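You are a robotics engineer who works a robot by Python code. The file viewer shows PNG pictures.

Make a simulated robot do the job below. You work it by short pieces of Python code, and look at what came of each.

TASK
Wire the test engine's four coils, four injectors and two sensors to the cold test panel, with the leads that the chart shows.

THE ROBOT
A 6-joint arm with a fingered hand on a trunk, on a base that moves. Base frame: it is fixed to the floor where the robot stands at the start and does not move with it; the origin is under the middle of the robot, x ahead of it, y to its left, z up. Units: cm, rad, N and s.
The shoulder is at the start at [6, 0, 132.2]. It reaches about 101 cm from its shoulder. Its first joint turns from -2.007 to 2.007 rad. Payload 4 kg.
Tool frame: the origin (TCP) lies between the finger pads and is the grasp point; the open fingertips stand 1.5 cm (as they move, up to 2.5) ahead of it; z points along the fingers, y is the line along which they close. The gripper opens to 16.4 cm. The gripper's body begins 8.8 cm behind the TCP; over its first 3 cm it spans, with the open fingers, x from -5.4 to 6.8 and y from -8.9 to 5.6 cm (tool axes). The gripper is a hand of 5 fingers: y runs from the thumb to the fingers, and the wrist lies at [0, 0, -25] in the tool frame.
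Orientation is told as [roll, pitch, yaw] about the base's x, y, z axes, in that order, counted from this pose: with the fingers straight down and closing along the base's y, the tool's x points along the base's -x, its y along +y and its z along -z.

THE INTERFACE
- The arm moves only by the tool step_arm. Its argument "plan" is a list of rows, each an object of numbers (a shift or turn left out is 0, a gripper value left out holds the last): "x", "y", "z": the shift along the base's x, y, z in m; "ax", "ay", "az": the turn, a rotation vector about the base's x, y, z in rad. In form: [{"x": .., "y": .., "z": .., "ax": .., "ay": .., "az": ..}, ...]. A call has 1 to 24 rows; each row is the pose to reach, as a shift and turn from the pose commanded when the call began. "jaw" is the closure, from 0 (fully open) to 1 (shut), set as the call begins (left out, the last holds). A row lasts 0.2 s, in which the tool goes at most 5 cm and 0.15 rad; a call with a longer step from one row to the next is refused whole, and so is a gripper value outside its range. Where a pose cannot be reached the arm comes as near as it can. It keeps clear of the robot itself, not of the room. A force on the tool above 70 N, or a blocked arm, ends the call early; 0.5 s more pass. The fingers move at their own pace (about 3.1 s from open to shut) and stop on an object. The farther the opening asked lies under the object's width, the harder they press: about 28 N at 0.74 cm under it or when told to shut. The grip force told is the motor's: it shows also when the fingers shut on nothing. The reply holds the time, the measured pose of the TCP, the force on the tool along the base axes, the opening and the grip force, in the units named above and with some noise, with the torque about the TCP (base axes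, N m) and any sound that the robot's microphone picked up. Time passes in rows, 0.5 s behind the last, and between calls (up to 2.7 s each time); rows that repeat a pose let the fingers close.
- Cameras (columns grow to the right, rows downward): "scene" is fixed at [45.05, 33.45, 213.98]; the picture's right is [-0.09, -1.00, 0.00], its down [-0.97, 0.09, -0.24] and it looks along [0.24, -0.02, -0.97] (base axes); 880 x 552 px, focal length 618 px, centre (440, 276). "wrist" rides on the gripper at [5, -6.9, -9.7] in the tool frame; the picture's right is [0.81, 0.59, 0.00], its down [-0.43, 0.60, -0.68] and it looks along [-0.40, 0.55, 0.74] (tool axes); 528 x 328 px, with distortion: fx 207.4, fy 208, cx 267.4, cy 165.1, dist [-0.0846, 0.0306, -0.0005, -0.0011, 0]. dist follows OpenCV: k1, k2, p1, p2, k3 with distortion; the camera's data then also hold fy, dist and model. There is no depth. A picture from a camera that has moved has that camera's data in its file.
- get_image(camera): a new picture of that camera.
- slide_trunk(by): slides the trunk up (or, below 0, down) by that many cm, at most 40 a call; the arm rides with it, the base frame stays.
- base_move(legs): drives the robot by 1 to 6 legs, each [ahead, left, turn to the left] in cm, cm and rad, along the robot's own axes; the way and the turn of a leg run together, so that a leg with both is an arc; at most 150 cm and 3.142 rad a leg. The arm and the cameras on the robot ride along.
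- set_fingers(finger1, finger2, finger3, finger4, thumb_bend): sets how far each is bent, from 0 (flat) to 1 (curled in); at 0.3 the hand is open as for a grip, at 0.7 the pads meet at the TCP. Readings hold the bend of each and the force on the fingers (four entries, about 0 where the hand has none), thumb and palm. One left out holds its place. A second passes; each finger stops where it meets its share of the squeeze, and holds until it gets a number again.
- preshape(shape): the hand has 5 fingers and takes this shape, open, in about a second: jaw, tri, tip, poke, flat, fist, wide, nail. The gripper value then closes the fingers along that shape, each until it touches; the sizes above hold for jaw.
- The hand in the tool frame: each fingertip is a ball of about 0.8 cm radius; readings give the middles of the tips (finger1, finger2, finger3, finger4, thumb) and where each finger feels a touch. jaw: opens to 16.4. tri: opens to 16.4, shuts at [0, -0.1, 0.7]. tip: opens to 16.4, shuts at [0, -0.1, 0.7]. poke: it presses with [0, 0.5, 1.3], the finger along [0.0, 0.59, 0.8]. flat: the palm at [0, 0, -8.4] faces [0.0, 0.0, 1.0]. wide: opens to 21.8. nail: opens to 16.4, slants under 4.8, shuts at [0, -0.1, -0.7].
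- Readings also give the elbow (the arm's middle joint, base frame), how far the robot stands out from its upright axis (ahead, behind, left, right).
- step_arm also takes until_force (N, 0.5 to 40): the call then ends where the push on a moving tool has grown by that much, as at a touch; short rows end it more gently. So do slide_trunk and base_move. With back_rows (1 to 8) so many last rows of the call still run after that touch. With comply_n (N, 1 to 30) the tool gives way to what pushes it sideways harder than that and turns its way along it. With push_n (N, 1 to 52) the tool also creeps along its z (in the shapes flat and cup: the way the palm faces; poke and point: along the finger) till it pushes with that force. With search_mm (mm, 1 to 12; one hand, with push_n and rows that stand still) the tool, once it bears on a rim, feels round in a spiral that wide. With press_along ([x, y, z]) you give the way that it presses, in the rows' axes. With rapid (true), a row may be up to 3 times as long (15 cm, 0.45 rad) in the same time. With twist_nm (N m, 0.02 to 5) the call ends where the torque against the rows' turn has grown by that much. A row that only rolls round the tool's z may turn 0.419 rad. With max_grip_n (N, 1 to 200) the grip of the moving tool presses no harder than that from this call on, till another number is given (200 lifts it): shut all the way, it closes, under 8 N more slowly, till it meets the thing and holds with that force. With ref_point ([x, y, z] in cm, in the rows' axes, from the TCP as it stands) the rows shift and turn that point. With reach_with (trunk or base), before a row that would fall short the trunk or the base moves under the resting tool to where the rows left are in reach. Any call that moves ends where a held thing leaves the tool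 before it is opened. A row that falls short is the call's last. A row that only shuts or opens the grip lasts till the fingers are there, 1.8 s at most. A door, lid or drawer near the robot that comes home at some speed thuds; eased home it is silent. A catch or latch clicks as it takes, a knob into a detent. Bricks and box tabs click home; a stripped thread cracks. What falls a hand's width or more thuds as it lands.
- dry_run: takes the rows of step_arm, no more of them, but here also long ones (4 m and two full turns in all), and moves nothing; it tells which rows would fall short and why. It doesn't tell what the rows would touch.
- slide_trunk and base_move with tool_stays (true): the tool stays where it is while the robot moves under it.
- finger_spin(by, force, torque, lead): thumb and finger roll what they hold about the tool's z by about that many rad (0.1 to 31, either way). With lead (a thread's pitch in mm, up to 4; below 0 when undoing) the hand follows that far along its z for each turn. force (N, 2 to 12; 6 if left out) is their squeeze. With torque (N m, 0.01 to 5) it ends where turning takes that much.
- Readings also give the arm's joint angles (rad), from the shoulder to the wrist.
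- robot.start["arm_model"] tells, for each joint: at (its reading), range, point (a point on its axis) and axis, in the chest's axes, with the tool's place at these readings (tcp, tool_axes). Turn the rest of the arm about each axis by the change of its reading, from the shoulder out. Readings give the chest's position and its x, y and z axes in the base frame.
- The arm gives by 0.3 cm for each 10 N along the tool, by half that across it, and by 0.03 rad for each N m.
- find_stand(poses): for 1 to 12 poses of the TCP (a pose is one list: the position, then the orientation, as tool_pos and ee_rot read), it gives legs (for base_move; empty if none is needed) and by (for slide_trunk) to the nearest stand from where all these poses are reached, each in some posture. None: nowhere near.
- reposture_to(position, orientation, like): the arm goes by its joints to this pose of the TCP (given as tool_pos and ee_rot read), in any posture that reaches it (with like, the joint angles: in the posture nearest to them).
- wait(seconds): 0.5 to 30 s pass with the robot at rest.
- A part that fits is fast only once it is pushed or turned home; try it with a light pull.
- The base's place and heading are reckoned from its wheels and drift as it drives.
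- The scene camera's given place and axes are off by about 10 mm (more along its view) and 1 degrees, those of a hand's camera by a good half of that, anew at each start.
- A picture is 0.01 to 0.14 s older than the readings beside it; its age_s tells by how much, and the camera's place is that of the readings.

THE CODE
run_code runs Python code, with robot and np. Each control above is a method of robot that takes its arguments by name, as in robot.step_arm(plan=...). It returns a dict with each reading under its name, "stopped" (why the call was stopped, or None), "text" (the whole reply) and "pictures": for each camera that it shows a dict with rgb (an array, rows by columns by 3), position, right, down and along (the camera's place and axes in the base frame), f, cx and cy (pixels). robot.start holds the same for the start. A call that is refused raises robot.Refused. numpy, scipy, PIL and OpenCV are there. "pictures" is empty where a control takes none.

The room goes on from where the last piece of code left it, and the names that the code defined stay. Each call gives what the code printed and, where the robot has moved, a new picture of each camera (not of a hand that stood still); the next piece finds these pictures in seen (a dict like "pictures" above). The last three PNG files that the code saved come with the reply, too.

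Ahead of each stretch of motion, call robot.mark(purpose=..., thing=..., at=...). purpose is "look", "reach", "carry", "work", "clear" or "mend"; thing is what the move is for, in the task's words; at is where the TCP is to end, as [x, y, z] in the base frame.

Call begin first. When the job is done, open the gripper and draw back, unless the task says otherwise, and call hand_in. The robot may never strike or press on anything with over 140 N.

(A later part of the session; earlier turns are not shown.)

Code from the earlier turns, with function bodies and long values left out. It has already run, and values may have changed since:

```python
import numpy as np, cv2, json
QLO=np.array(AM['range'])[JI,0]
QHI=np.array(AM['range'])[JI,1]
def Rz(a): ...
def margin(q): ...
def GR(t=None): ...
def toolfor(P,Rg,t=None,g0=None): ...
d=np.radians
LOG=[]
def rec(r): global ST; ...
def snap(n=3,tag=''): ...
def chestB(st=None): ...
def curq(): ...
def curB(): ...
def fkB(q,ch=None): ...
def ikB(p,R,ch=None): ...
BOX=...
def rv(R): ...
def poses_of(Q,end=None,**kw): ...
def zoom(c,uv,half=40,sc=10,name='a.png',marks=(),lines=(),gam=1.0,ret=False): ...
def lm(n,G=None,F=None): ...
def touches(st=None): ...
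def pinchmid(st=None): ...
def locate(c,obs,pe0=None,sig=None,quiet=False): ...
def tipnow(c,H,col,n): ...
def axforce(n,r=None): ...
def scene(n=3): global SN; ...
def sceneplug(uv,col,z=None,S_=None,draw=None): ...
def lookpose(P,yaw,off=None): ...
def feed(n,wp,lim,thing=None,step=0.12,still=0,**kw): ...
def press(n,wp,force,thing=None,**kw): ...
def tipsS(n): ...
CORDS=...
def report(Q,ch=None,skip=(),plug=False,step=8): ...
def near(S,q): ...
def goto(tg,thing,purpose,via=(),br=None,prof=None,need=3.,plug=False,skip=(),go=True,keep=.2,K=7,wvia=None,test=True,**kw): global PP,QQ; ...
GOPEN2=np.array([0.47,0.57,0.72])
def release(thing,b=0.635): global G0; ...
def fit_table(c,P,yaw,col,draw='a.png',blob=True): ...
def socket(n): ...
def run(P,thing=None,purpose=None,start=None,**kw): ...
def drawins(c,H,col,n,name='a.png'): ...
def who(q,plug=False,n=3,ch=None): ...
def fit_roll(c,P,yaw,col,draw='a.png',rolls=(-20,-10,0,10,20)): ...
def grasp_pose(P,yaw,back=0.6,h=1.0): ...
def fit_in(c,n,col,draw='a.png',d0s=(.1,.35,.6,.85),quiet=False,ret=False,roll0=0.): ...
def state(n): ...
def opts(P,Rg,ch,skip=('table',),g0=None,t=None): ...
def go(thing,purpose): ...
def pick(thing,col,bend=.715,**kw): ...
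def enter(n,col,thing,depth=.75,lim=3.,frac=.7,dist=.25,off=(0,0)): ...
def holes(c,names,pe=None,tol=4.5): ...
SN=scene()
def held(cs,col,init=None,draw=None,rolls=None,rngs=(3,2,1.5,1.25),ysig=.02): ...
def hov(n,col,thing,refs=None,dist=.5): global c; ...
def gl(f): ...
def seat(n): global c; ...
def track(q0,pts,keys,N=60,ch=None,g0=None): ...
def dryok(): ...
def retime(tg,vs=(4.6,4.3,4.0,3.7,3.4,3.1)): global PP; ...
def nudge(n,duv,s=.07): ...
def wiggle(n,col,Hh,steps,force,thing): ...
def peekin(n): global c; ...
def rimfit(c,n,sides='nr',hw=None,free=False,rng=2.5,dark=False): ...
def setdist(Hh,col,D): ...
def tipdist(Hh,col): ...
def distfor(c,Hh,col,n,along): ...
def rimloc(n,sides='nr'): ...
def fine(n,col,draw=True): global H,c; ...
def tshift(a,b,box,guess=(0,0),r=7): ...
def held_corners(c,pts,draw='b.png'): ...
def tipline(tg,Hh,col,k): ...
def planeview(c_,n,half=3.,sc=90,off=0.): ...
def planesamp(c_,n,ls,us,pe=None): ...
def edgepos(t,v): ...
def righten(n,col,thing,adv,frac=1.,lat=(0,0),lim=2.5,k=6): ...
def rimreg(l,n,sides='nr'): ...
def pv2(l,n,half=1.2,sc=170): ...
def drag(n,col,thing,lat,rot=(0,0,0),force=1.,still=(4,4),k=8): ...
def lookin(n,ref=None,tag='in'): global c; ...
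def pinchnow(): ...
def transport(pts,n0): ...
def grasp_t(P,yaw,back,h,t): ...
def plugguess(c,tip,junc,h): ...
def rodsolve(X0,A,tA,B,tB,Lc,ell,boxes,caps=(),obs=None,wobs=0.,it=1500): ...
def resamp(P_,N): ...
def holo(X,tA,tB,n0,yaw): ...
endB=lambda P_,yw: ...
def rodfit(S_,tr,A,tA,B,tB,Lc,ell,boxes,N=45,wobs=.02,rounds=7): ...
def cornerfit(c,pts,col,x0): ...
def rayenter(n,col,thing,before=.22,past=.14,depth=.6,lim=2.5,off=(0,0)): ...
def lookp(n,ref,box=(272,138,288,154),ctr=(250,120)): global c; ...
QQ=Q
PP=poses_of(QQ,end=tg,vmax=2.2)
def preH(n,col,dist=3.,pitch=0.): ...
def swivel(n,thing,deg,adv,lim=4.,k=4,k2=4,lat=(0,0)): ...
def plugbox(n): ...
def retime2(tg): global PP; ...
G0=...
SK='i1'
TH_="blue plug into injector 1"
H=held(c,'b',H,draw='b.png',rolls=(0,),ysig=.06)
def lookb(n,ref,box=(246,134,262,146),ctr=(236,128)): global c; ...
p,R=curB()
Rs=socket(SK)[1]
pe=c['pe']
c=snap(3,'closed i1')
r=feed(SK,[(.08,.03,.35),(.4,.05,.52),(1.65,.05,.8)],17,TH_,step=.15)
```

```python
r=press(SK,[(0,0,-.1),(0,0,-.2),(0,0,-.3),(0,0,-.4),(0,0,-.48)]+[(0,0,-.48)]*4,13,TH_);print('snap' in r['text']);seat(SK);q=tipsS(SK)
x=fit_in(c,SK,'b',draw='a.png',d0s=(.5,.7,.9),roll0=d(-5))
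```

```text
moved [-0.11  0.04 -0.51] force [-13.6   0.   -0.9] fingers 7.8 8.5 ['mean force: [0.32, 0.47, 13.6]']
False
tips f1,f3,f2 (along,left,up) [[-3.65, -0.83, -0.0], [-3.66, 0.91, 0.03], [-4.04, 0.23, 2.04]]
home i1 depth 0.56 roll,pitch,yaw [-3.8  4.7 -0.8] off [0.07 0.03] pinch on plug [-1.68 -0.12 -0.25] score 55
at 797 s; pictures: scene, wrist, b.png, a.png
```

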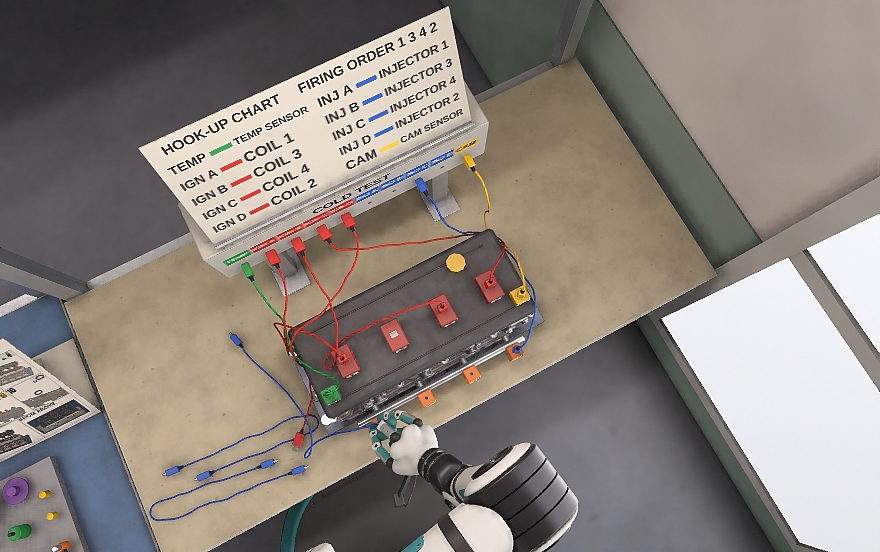

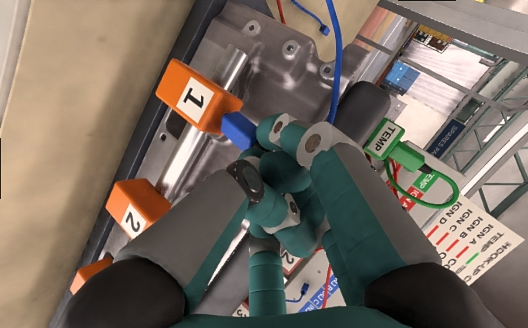

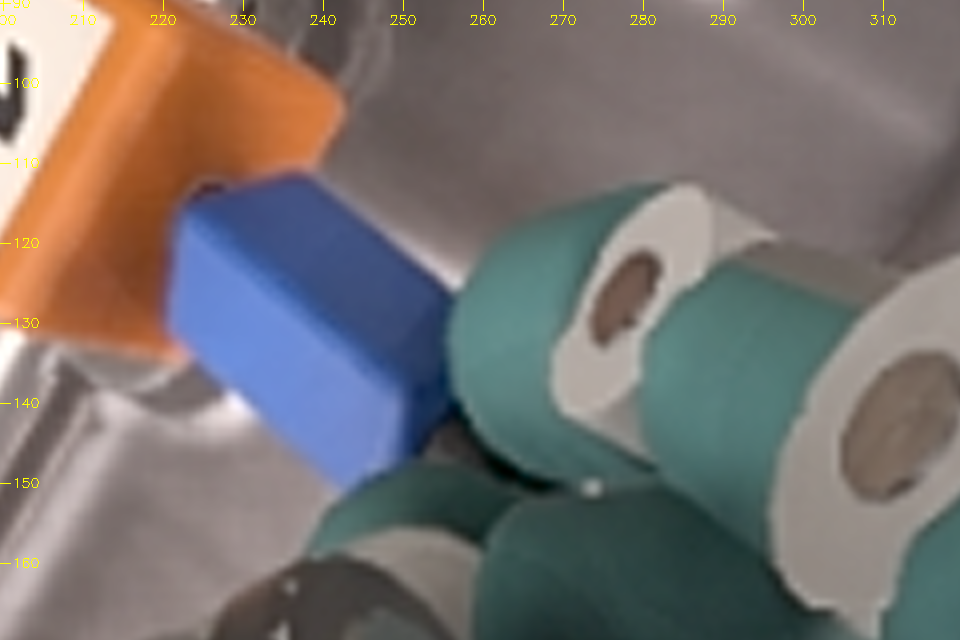

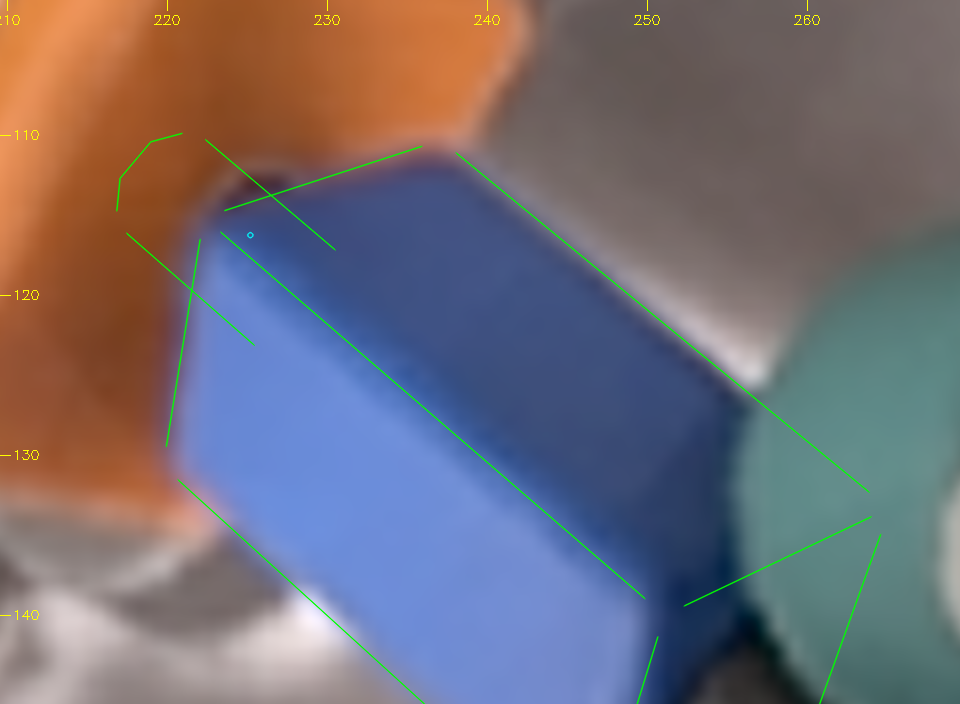

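```python
r=press(SK,[(0,0,-.08),(0,0,-.16),(0,0,-.24),(0,0,-.3)]+[(0,0,-.3)]*5,16,TH_);print('snap' in r['text']);seat(SK);q=tipsS(SK)
x=fit_in(c,SK,'b',draw='a.png',d0s=(.5,.7,.9),roll0=d(-5))
```

```text
moved [ 0.33 -0.05 -0.4 ] force [-14.5   0.2  -1.7] fingers 8.6 9.4 ['mean force: [1.05, 0.78, 12.36]', 'heard: snap']
True
tips f1,f3,f2 (along,left,up) [[-3.32, -0.88, -0.4], [-3.21, 0.81, -0.22], [-3.71, 0.18, 1.63]]
home i1 depth 0.91 roll,pitch,yaw [-5.   0.6 -1. ] off [0.05 0.01] pinch on plug [-1.67 -0.1  -0.27] score 58
at 799 s; pictures: scene, wrist, b.png, a.png
```

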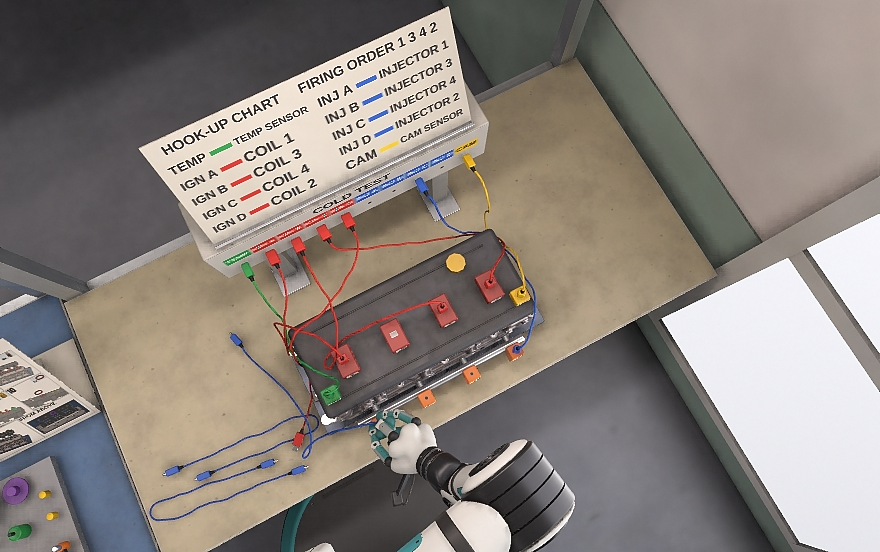

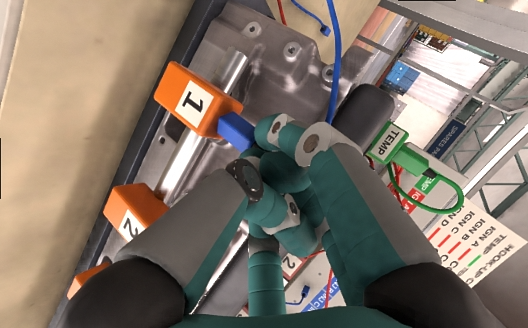

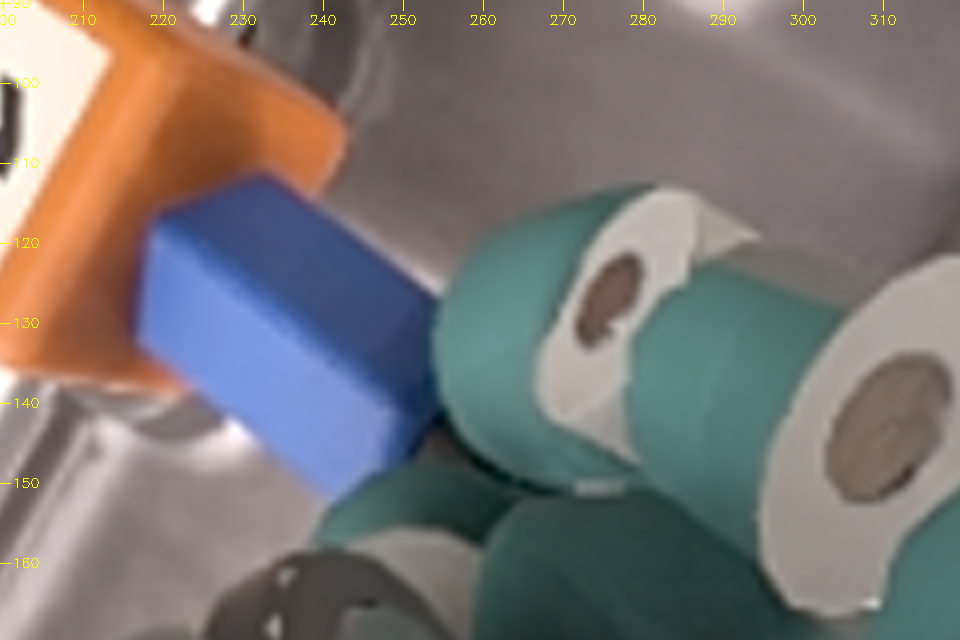

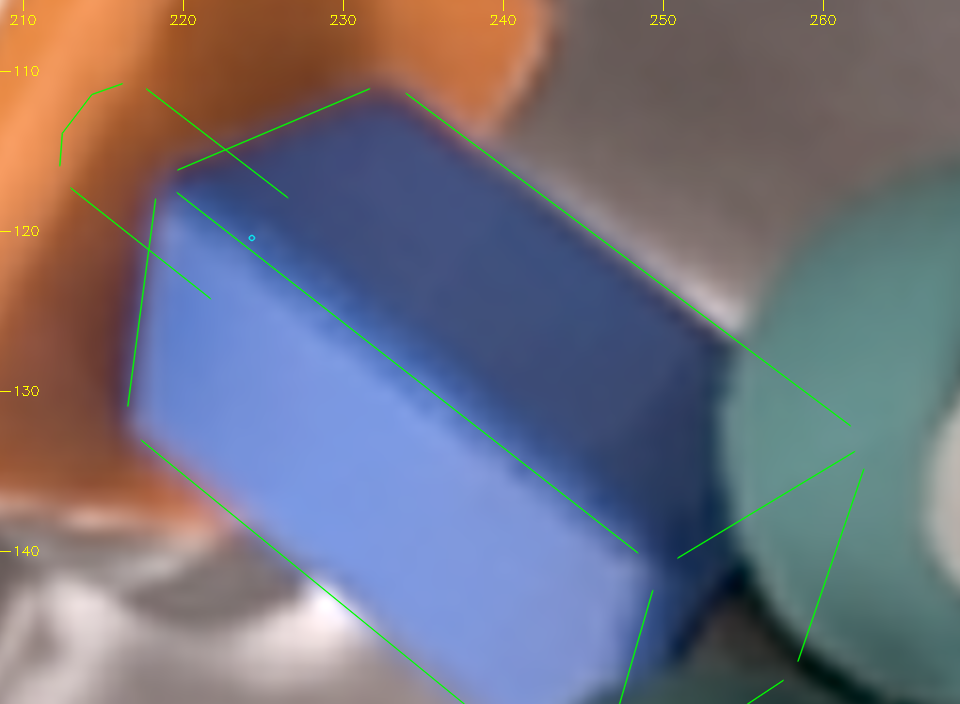

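```python
release(TH_,.635);scene()
PLUG,PYAW=sceneplug((236,339),'b');sceneplug((298,438),'r')
s=lm('i1');BOX['pli1']=(s+[-.9,-.9,0],s+[.9,.9,2.8]);CORDS['I1']=np.array([s+[0,0,2.8],s+[.3,.5,6],s+[2,5,6],[65,35,85],[66,39,78],[72,37,75.5],[80,38,74.3]])
CORDS['C2']=np.array([[98,11.3,105],[92,11.3,104.5],[89,13,99],[88,20,92],[86,30,86],[81,35,78],[75,36,75],[69,40,74.6]],float)
WHAT="blue plug for INJ A";ch=chestB();print(opts(PLUG+[0,0,.4],Rz(PYAW),ch,g0=GOPEN2));S_,Rs=socket('pINJA');print(opts(S_-Rs[:,0]*3,Rs,ch,g0=GOPEN2))
S_,Rs=socket('i1');p0=pinchnow();tg=toolfor(*lookpose(PLUG,PYAW));print(ikB(*tg))
goto(tg,WHAT,"reach",via=[p0+Rs@[-2.5,0.5,3.],np.array([60,28,102.]),np.array([70,44,104.]),np.array([85,46,91.])],br=len(ikB(*tg))-1,test=False,prof=[(.2,.03),(.85,.97)])
```

```text
fingers [0.1, 0.0, 0.0, 0.0, 0.0, 0.0] []
scene plug [93.41 46.14 74.75] yaw 12
scene plug [66.63 42.68 74.75] yaw 134
[([0.05, 1.71, 1.37, -0.27, -0.58, -2.49], 0.52, 4.2)]
[([0.76, 1.06, 1.54, 1.5, 0.42, 1.64], 0.99, 1.1), ([0.76, 1.06, 1.54, -1.64, -0.42, -1.5], 0.99, 1.1)]
[array([0.08, 1.57, 1.63, 2.89, 0.7 , 0.6 ]), array([ 0.08,  1.57,  1.63, -0.25, -0.7 , -2.54])]
min clear -0.09 at 0 (sphere 11), margin 0.15, min|j6| 0.66, rows 23
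[62, 25, 89]:-0.1 [60, 24, 94]:1.3 [61, 26, 101]:2.9 [65, 33, 103]:2.9 [70, 41, 103]:4.8 [75, 45, 101]:3.0 [82, 48, 94]:3.8 [86, 48, 87]:1.4 [89, 45, 80]:0.0
[ 1.41  1.48  1.88 -1.72 -0.87  0.36] -> [ 0.08  1.57  1.63 -0.25 -0.7  -2.54] turn [2.97, 2.95]
at 800 s; pictures: scene, wrist
```

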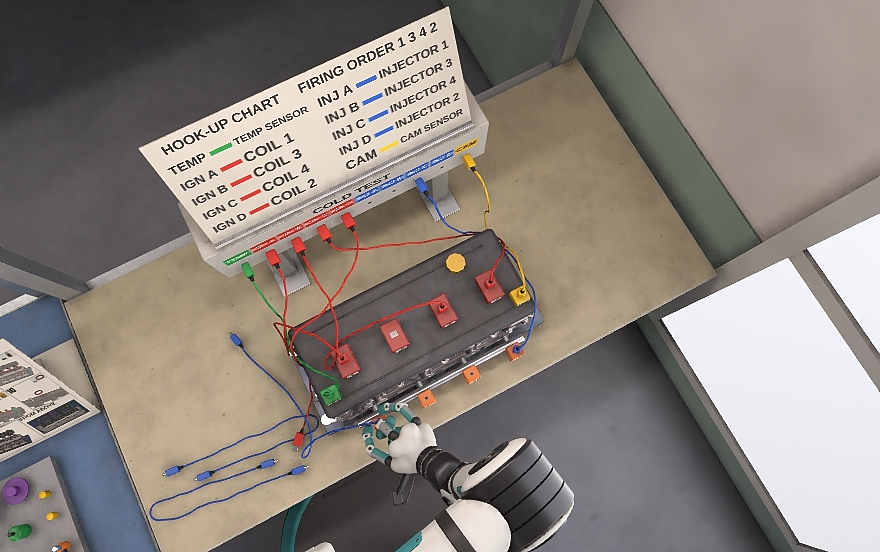

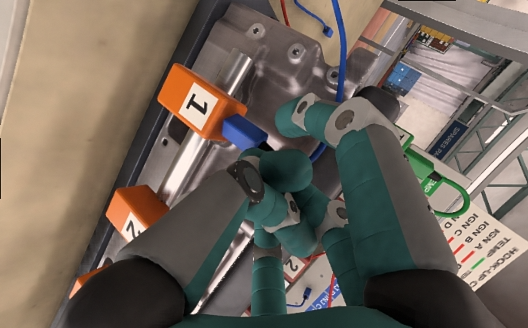

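```python
print(who(QQ[-1]),who(QQ[0]))
for yw,off in ((0,(-3.5,1.,4.2)),(5,(-3.,1.5,4.)),(-5,(-3.5,0.5,4.2))):
    tg=toolfor(*lookpose(PLUG,d(yw),off));q=ikB(*tg)[-1];print(yw,off,q.round(2),who(q))
```

```text
[(0.0, 'C1', 23), (1.9, 'engine', 23), (2.5, 'G', 23)] [(-0.1, 'I1', 11), (-0.0, 'pli1', 10), (2.1, 'engine', 4)]
0 (-3.5, 1.0, 4.2) [-0.05  1.58  1.61  0.07 -0.69 -2.51] [(2.0, 'C1', 23), (3.7, 'G', 23), (4.0, 'engine', 23)]
5 (-3.0, 1.5, 4.0) [-0.03  1.59  1.59 -0.04 -0.68 -2.52] [(2.1, 'C1', 23), (4.0, 'table', 0), (4.2, 'engine', 23)]
-5 (-3.5, 0.5, 4.2) [-0.08  1.58  1.6   0.18 -0.69 -2.5 ] [(2.2, 'C1', 23), (3.7, 'G', 23), (4.2, 'engine', 23)]
at 800 s; pictures: none, as the robot has not moved
```

```python
tg=toolfor(*lookpose(PLUG,d(5),(-3.,1.5,4.)))
goto(tg,WHAT,"reach",via=[p0+Rs@[-2.5,0.5,3.],np.array([61,28,102.]),np.array([72,44,103.]),np.array([87,49,90.])],br=len(ikB(*tg))-1,test=False,prof=[(.2,.03),(.85,.97)])
if go(WHAT,"reach"):
    c=snap(4,'look Y');PLUG,PYAW=fit_table(c,PLUG,PYAW,'b',draw=None);P_,Y_,R_=fit_roll(c,PLUG,PYAW,'b',draw='a.png',rolls=(-40,-20,0,20))
```

```text
min clear -0.09 at 0 (sphere 11), margin 0.15, min|j6| 0.63, rows 22
[62, 25, 89]:-0.1 [60, 24, 94]:1.3 [61, 26, 102]:2.9 [66, 33, 103]:2.9 [71, 41, 103]:4.5 [77, 46, 100]:3.8 [84, 49, 94]:4.8 [88, 50, 87]:3.0 [90, 47, 79]:2.1
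[ 1.41  1.48  1.88 -1.72 -0.87  0.36] -> [-0.03  1.59  1.59 -0.04 -0.68 -2.52] turn [2.88, 2.86]
at [-0.03  1.59  1.6  -0.05 -0.7  -2.52] off [-0.2   0.13 -0.17] fingers 0.0 0.1 []
flat fit [93.59 46.18 74.59] yaw 15.8 n 76 med 0.4
table fit [93.57 46.05] yaw 15.8 n 106 med 0.07
fit [93.56 46.05] yaw,roll [15.8 -0. ] score 70
at 806 s; pictures: scene, wrist, a.png
```

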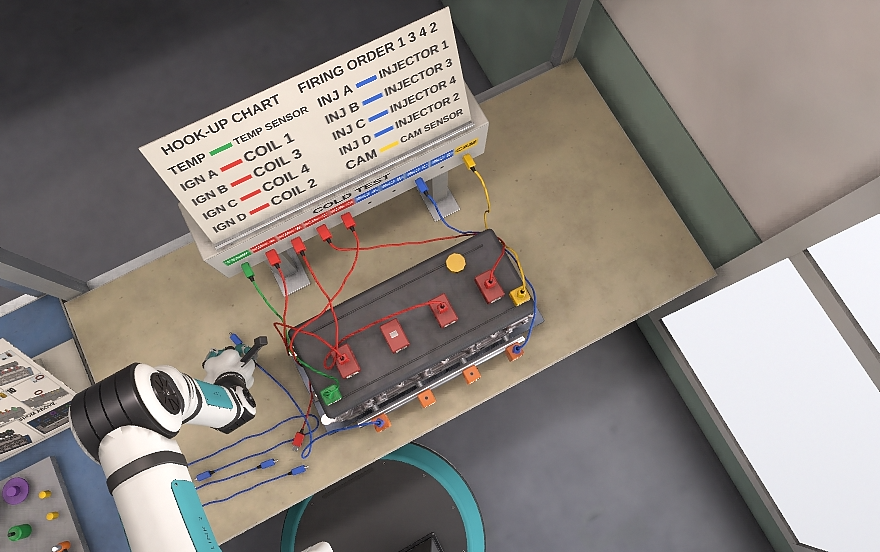

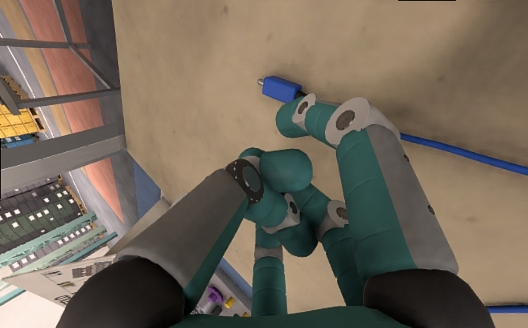

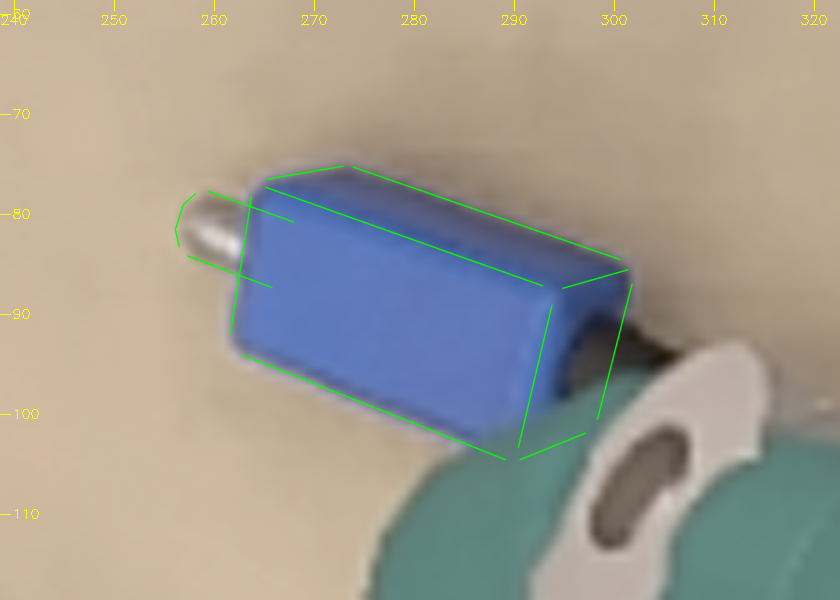

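```python
q=near(ikB(*grasp_pose(PLUG,PYAW,1.15,1.12)),curq());w=who(q,n=3);print(w)
if w[1][0]>1.:
    pick(WHAT,'b',back=1.15,h=1.12);H=held(c,'b',H,draw='a.png',rolls=(0,),ysig=.06)
```

```text
[(0.0, 'table', 0), (3.2, 'C1', 18), (3.9, 'plate', 2)]
tips f1,f3 (fwd,left,above table) [[-1.16, -2.01, 1.2], [-1.18, 2.06, 1.12]]
bend [0.66, 0.66] fingers [5.9, 0.1, 6.4, 0.0]
tips f1,f3 (fwd,left,above table) [[-0.61, -1.36, 1.19], [-0.67, 1.05, 1.34]]
held: centre [ 0.87  0.03 -0.47] roll,pitch,yaw [-1.1  2.   2.5] sd [2.1 1.9 1.4] tip [ 3.17  0.13 -0.55] score 37
held: centre [ 0.96  0.2  -0.7 ] roll,pitch,yaw [-1.6  0.8  1. ] tip [ 3.26  0.24 -0.73] score 37
at 809 s; pictures: scene, wrist, a.png
```

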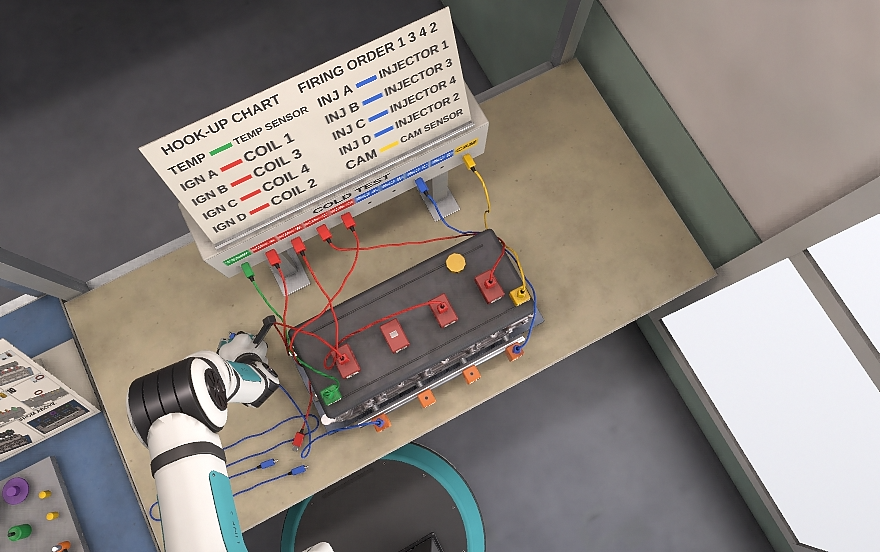

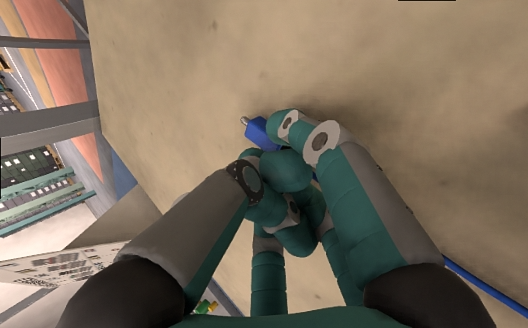

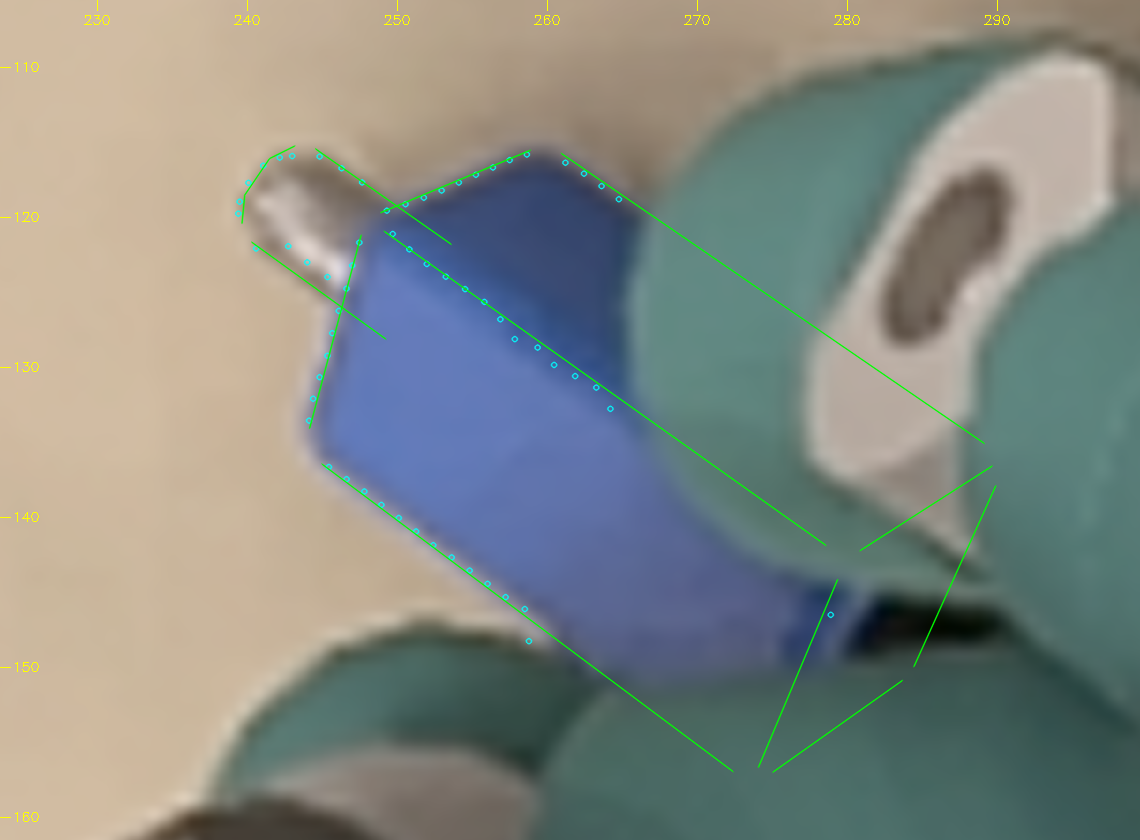

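```python
def normals(st=None):
    st=ST if st is None else st;t=touches(st);F=np.array(st['fingertips']);Gr=GR()
    return [None if t[k] is None else ((np.array(t[k])-F[k])@Gr).round(2).tolist() for k in(0,2)],np.linalg.norm(F[0]-F[2]).round(2)
print(normals(),ST['bend'])
for l in LOG:
    if l['tag'].startswith('held') and 'blue' in l['tag'] or l['tag'].startswith('held') and ('green' in l['tag'] or 'yellow' in l['tag']): print(l['tag'],normals(l['st']),l['st']['finger forces'][0:3:2])
```

```text
([[-0.06, 0.38, 0.04], [0.08, -0.56, 0.05]], np.float64(2.41)) [0.66, 0.82, 0.66, 0.89, 1.0]
held blue lead's first plug ([[0.01, 0.56, -0.03], [-0.07, -0.65, 0.05]], np.float64(2.54)) [5.3, 5.2]
held blue lead's second plug ([[0.07, 0.7, -0.07], [0.03, -0.44, -0.27]], np.float64(2.64)) [5.4, 7.5]
held blue lead's second plug ([[0.28, 0.45, -0.42], [0.06, -0.74, 0.02]], np.float64(2.69)) [8.8, 6.0]
held yellow lead's first plug ([[-0.03, 0.53, 0.1], [0.02, -0.66, 0.08]], np.float64(2.52)) [5.2, 5.2]
held yellow lead's second plug ([[0.04, 0.49, -0.04], [-0.01, -0.6, -0.08]], np.float64(2.53)) [5.7, 5.2]
held green lead's first plug ([[0.01, 0.48, -0.07], [-0.01, -0.54, 0.02]], np.float64(2.37)) [5.7, 5.8]
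held green lead's second plug ([[-0.01, 0.56, 0.06], [0.03, -0.63, 0.06]], np.float64(2.59)) [6.0, 6.3]
held blue plug for injector 1 ([[0.01, 0.64, -0.0], [-0.07, -0.64, 0.02]], np.float64(2.66)) [5.3, 5.5]
held blue plug for INJ A ([[-0.06, 0.38, 0.04], [0.08, -0.56, 0.05]], np.float64(2.41)) [5.9, 6.4]
at 809 s; pictures: none, as the robot has not moved
```

```python
SK='pINJA';TH_="blue plug into INJ A";S_,Rs=socket(SK);ch=chestB();p0=pinchnow();tg=preH(SK,'b',3.)
def arc(tg,via,keys,N=80,plug=True):
    global QQ,PP
    ch=chestB();p,R=tg;P1=p+R@G0;Rg=R@GR();y1=np.degrees(np.arctan2(Rg[1,0],Rg[0,0]))
    Q=track(curq(),[pinchnow()]+[np.array(v,float) for v in via]+[P1],keys,N=N)
    if Q is None: print('no track');return
    QQ=Q;report(QQ,plug=plug,step=8);PP=poses_of(QQ,end=tg);print(Q[0].round(2),'->',Q[-1].round(2),'end err',(fkB(Q[-1])[0]-p).round(2),np.degrees(np.linalg.norm(rv(fkB(Q[-1])[1]@R.T))).round(1),len(PP),'rows; margins',[round(margin(q),2) for q in Q[::8]])
arc(tg,[p0+[0,1,8],[92,48,104],[90,38,126],[86,22,132],[86,11,119],[89.5,6.5,108.5]],[(0,15.8,0,0),(.12,14,-4,0),(.35,0,-24,0),(.6,-10,-28,0),(.8,-4,-16,0),(1,0,0,0)])
```

```text
min clear 0.34 at 0 (sphere 0), margin -0.02, min|j6| 0.45, rows 26
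[93, 46, 75]:0.3 [93, 47, 84]:2.9 [93, 48, 95]:2.8 [92, 48, 106]:7.6 [91, 44, 118]:8.6 [90, 38, 126]:10.7 [87, 28, 131]:12.9 [86, 19, 131]:14.1 [86, 12, 121]:9.1 [88, 8, 113]:4.5 [91, 6, 106]:2.3
[ 0.1   1.7   1.39 -0.41 -0.61 -2.45] -> [ 0.81  1.01  1.65 -1.56 -0.45 -1.64] end err [0.01 0.02 0.01] 2.1 26 rows; margins [0.55, 0.48, 0.47, 0.3, 0.12, 0.01, -0.02, 0.14, 0.38, 0.64, 0.91]
at 809 s; pictures: none, as the robot has not moved
```

```python
print(QQ[::8].round(2),QLO,QHI)
arc(tg,[p0+[0,1,8],[93,48,104],[92,37,124],[89,21,131],[87,10,119],[89.5,6.5,108.5]],[(0,15.8,0,0),(.12,14,-4,0),(.35,0,-20,0),(.6,-12,-22,0),(.8,-5,-14,0),(1,0,-1,0)]);print(QQ[::8].round(2))
```

```text
[[ 0.1   1.7   1.39 -0.41 -0.61 -2.45]
 [ 0.07  1.48  1.68 -0.3  -0.71 -2.52]
 [ 0.03  1.23  1.98 -0.18 -0.9  -2.53]
 [-0.05  1.01  2.23  0.01 -1.11 -2.51]
 [-0.    0.67  2.44  0.06 -1.06 -2.51]
 [ 0.15  0.37  2.55 -0.   -0.91 -2.51]
 [ 0.47  0.21  2.58 -0.35 -0.8  -2.38]
 [ 0.74  0.25  2.43 -0.85 -0.71 -2.12]
 [ 0.86  0.55  2.19 -1.1  -0.68 -2.06]
 [ 0.88  0.81  1.92 -1.27 -0.59 -1.96]
 [ 0.81  1.01  1.65 -1.56 -0.45 -1.64]] [-1.95 -0.31  0.03 -2.86 -1.41 -3.  ] [1.95 2.71 2.57 2.86 1.41 3.  ]
min clear 0.34 at 0 (sphere 0), margin 0.10, min|j6| 0.46, rows 26
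[93, 46, 75]:0.3 [93, 47, 84]:3.0 [93, 48, 94]:2.8 [93, 48, 105]:7.0 [93, 44, 116]:6.8 [92, 37, 124]:8.0 [90, 27, 130]:9.7 [88, 18, 130]:12.4 [87, 11, 121]:8.3 [88, 8, 113]:4.4 [91, 6, 106]:2.3
[ 0.1   1.7   1.39 -0.41 -0.61 -2.45] -> [ 0.82  1.01  1.66 -1.52 -0.46 -1.68] end err [-0.    0.02 -0.  ] 1.9 26 rows; margins [0.55, 0.48, 0.48, 0.38, 0.19, 0.11, 0.11, 0.23, 0.43, 0.66, 0.91]
[[ 0.1   1.7   1.39 -0.41 -0.61 -2.45]
 [ 0.07  1.48  1.67 -0.3  -0.71 -2.52]
 [ 0.03  1.23  1.96 -0.18 -0.87 -2.53]
 [-0.05  1.    2.19  0.01 -1.01 -2.51]
 [ 0.01  0.68  2.37  0.06 -0.92 -2.52]
 [ 0.16  0.41  2.46  0.02 -0.75 -2.52]
 [ 0.41  0.25  2.46 -0.29 -0.61 -2.37]
 [ 0.68  0.28  2.34 -0.85 -0.57 -2.04]
 [ 0.84  0.56  2.14 -1.13 -0.62 -1.99]
 [ 0.87  0.81  1.91 -1.27 -0.57 -1.93]
 [ 0.82  1.01  1.66 -1.52 -0.46 -1.68]]
at 809 s; pictures: none, as the robot has not moved
```

```python
if go(TH_,"carry"):
    c=snap(4,'pre '+SK);mid=pinchmid(c['st']);Gr=GR();best=None
    H=held(c,'b',H,draw='b.png',rolls=(0,),ysig=.06)
    scene();zoom(SN,(310,350),(130,130),4,'c.png')
```

```text
at [ 0.82  1.    1.66 -1.55 -0.47 -1.62] off [0.04 0.06 0.08] fingers 5.5 5.7 []
held: centre [ 1.08  0.2  -0.8 ] roll,pitch,yaw [ 0.6 -0.1  2.1] tip [ 3.37  0.28 -0.79] score 41
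at 816 s; pictures: scene, wrist, b.png, c.png
```

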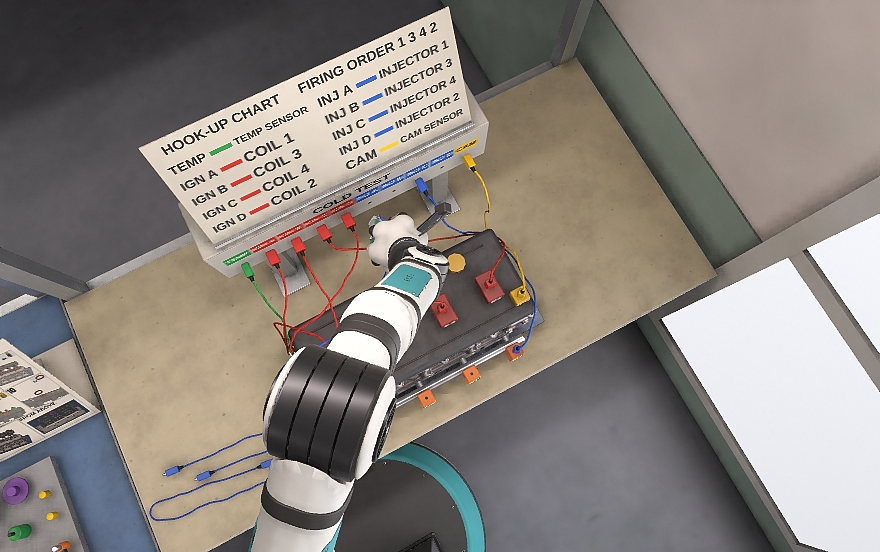

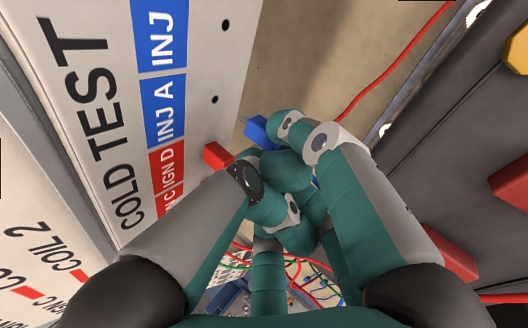

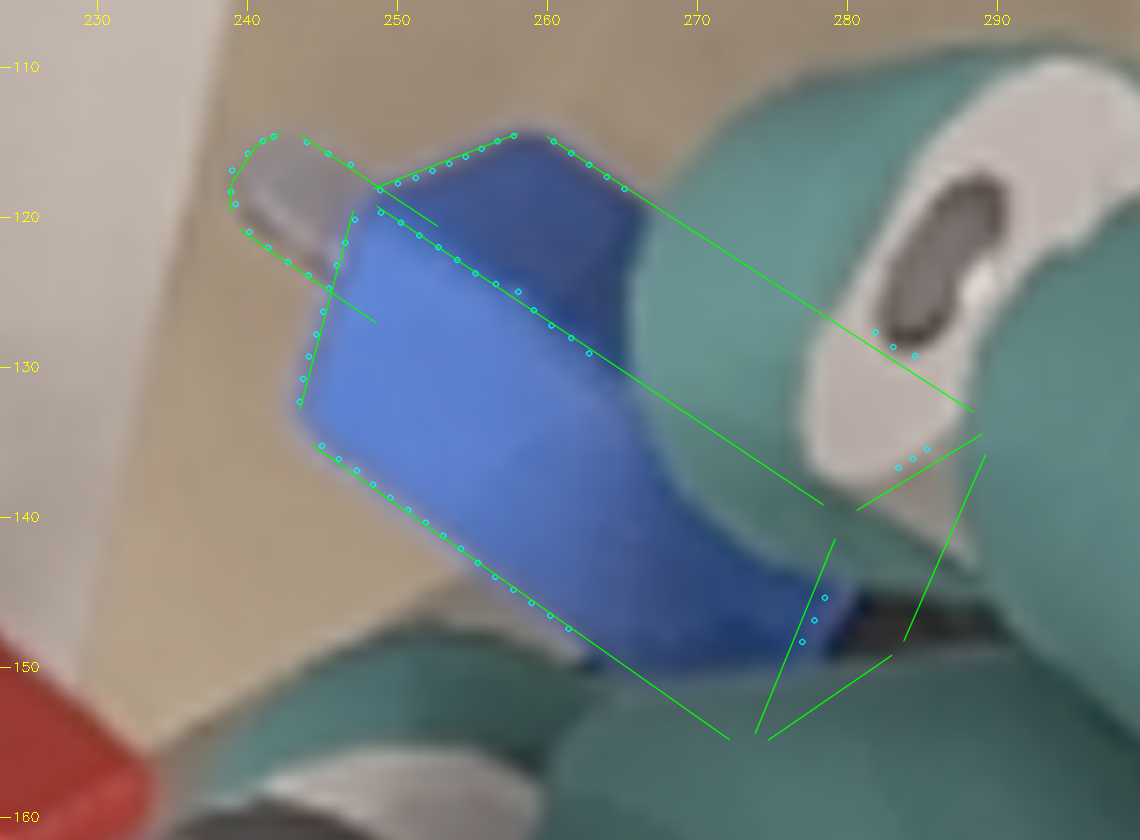

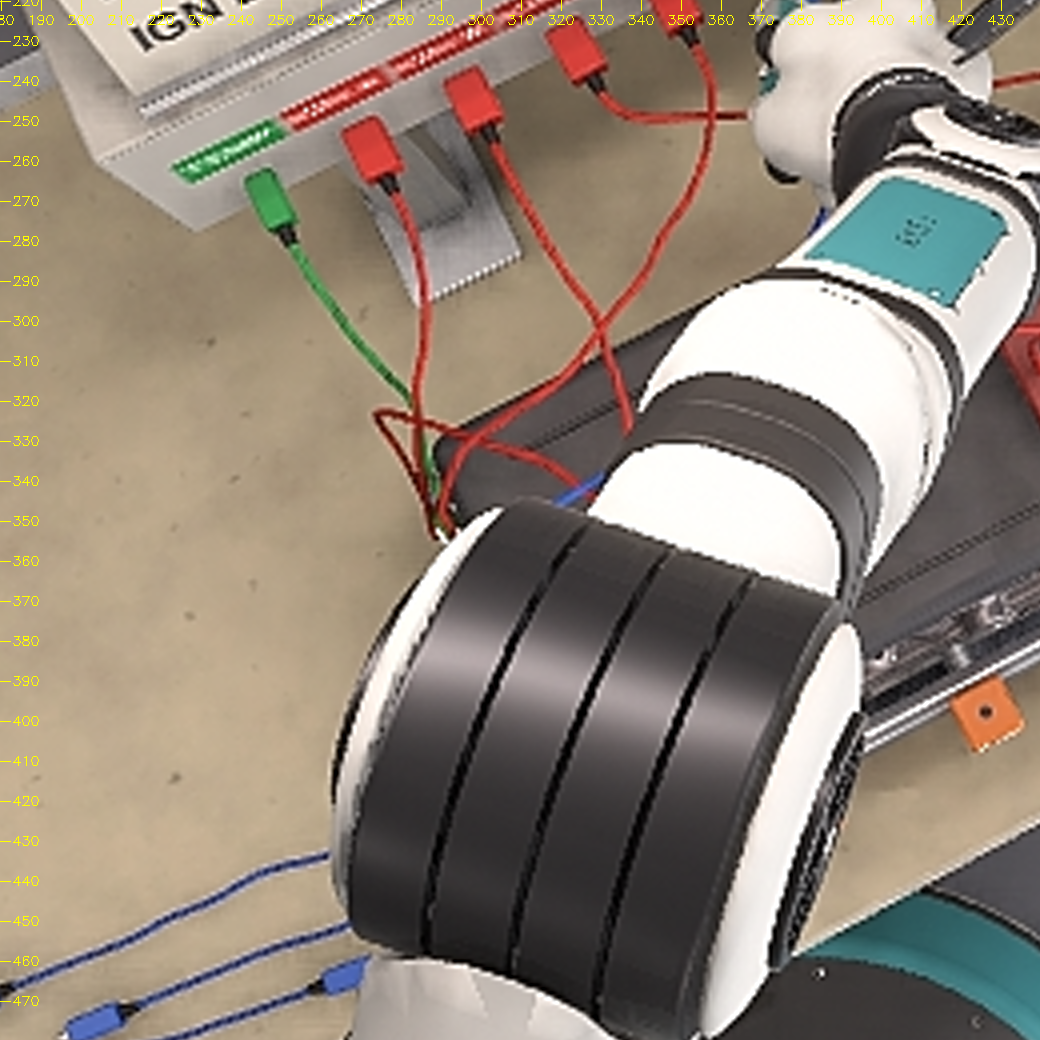

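```python
ob_=holes(c,['pINJA','pINJB'],tol=6);locate(c,ob_);tipnow(c,H,'b',SK)
hov(SK,'b',TH_,refs=['pINJA','pINJB'],dist=.55)
H=held(c,'b',H,draw='b.png',rolls=(0,),ysig=.06);tipnow(c,H,'b',SK);drawins(c,H,'b',SK);print(axforce(SK))
```

```text
pINJA [214.5  99.1] pred [215.4  98.7] area 35 
pINJB [225.1  24.6] pred [226.1  23.8] area 67 
pose error [-0.06 -0.06 -0.02] [-0.02  0.01  0.02] res [ 0.  0. -0. -0.]
tip in socket frame (along,left,up) [-2.89 -0.02 -0.02] roll,pitch,yaw [ 2.1 -0.9  0.9]
pINJA [236.6 112.2] pred [236.  113.6] area 33 
pINJB [253.3  34.7] pred [252.3  37. ] area 66 
tip in socket frame (along,left,up) [-0.5   0.2  -0.05] roll,pitch,yaw [2.2 0.2 0.5]
fingers [5.7, 0.0, 5.7, 0.0]
held: centre [ 1.09  0.2  -0.76] roll,pitch,yaw [ 0.2 -0.   1.8] tip [ 3.38  0.27 -0.76] score 41
tip in socket frame (along,left,up) [-0.51  0.16 -0.01] roll,pitch,yaw [1.9 0.2 0.2]
[0.22 0.02 0.3 ]
at 818 s; pictures: scene, wrist, b.png, a.png
```

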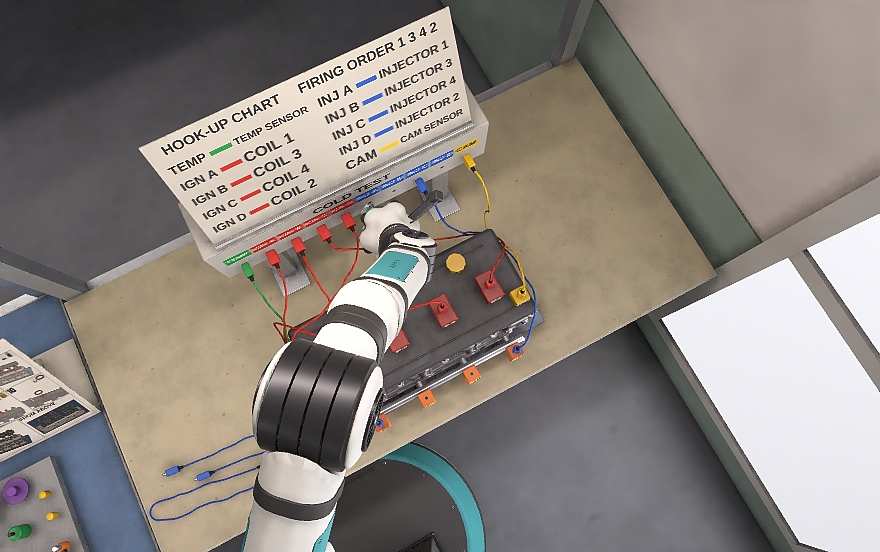

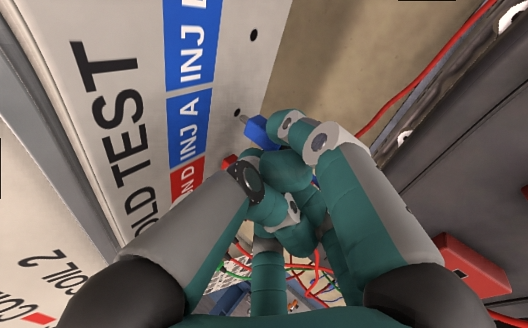

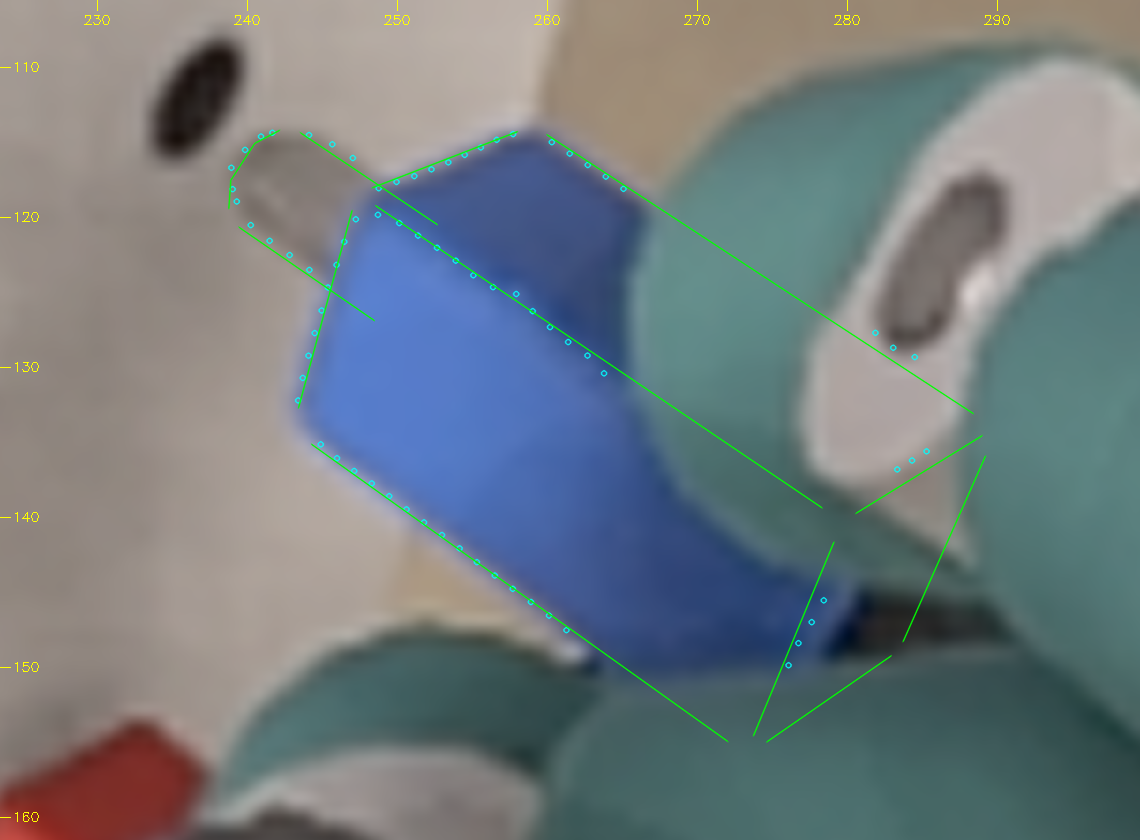

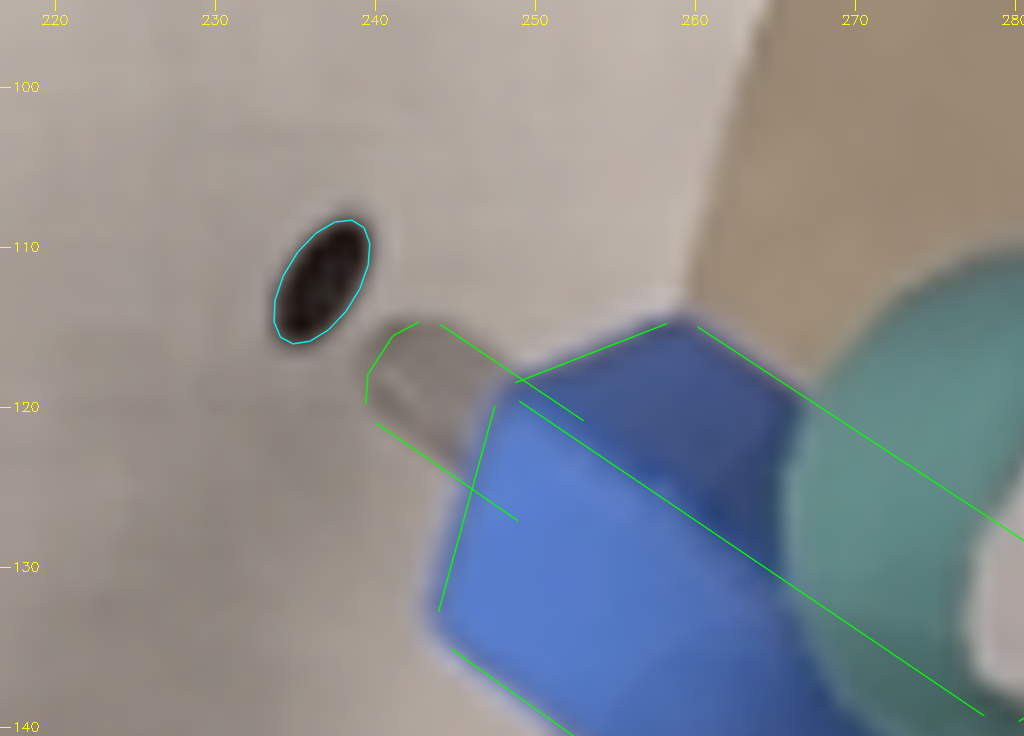

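```python
cfree=c
enter(SK,'b',TH_,depth=.5,lim=2.2,off=(.05,.06))
lookb(SK,cfree,box=(240,112,262,138),ctr=(244,120))
```

```text
to target [ 0.64 -0.03 -0.09] force [-0.7  1.2  0.2] fingers [5.4, 6.1] stopped in row 8: the force on the tool 
tip in socket frame (along,left,up) [ 0.33  0.06 -0.09] roll,pitch,yaw [1.9 0.3 0.2]
body shift (array([1.67, 1.  ]), 0.88)
at 820 s; pictures: scene, wrist, a.png
```

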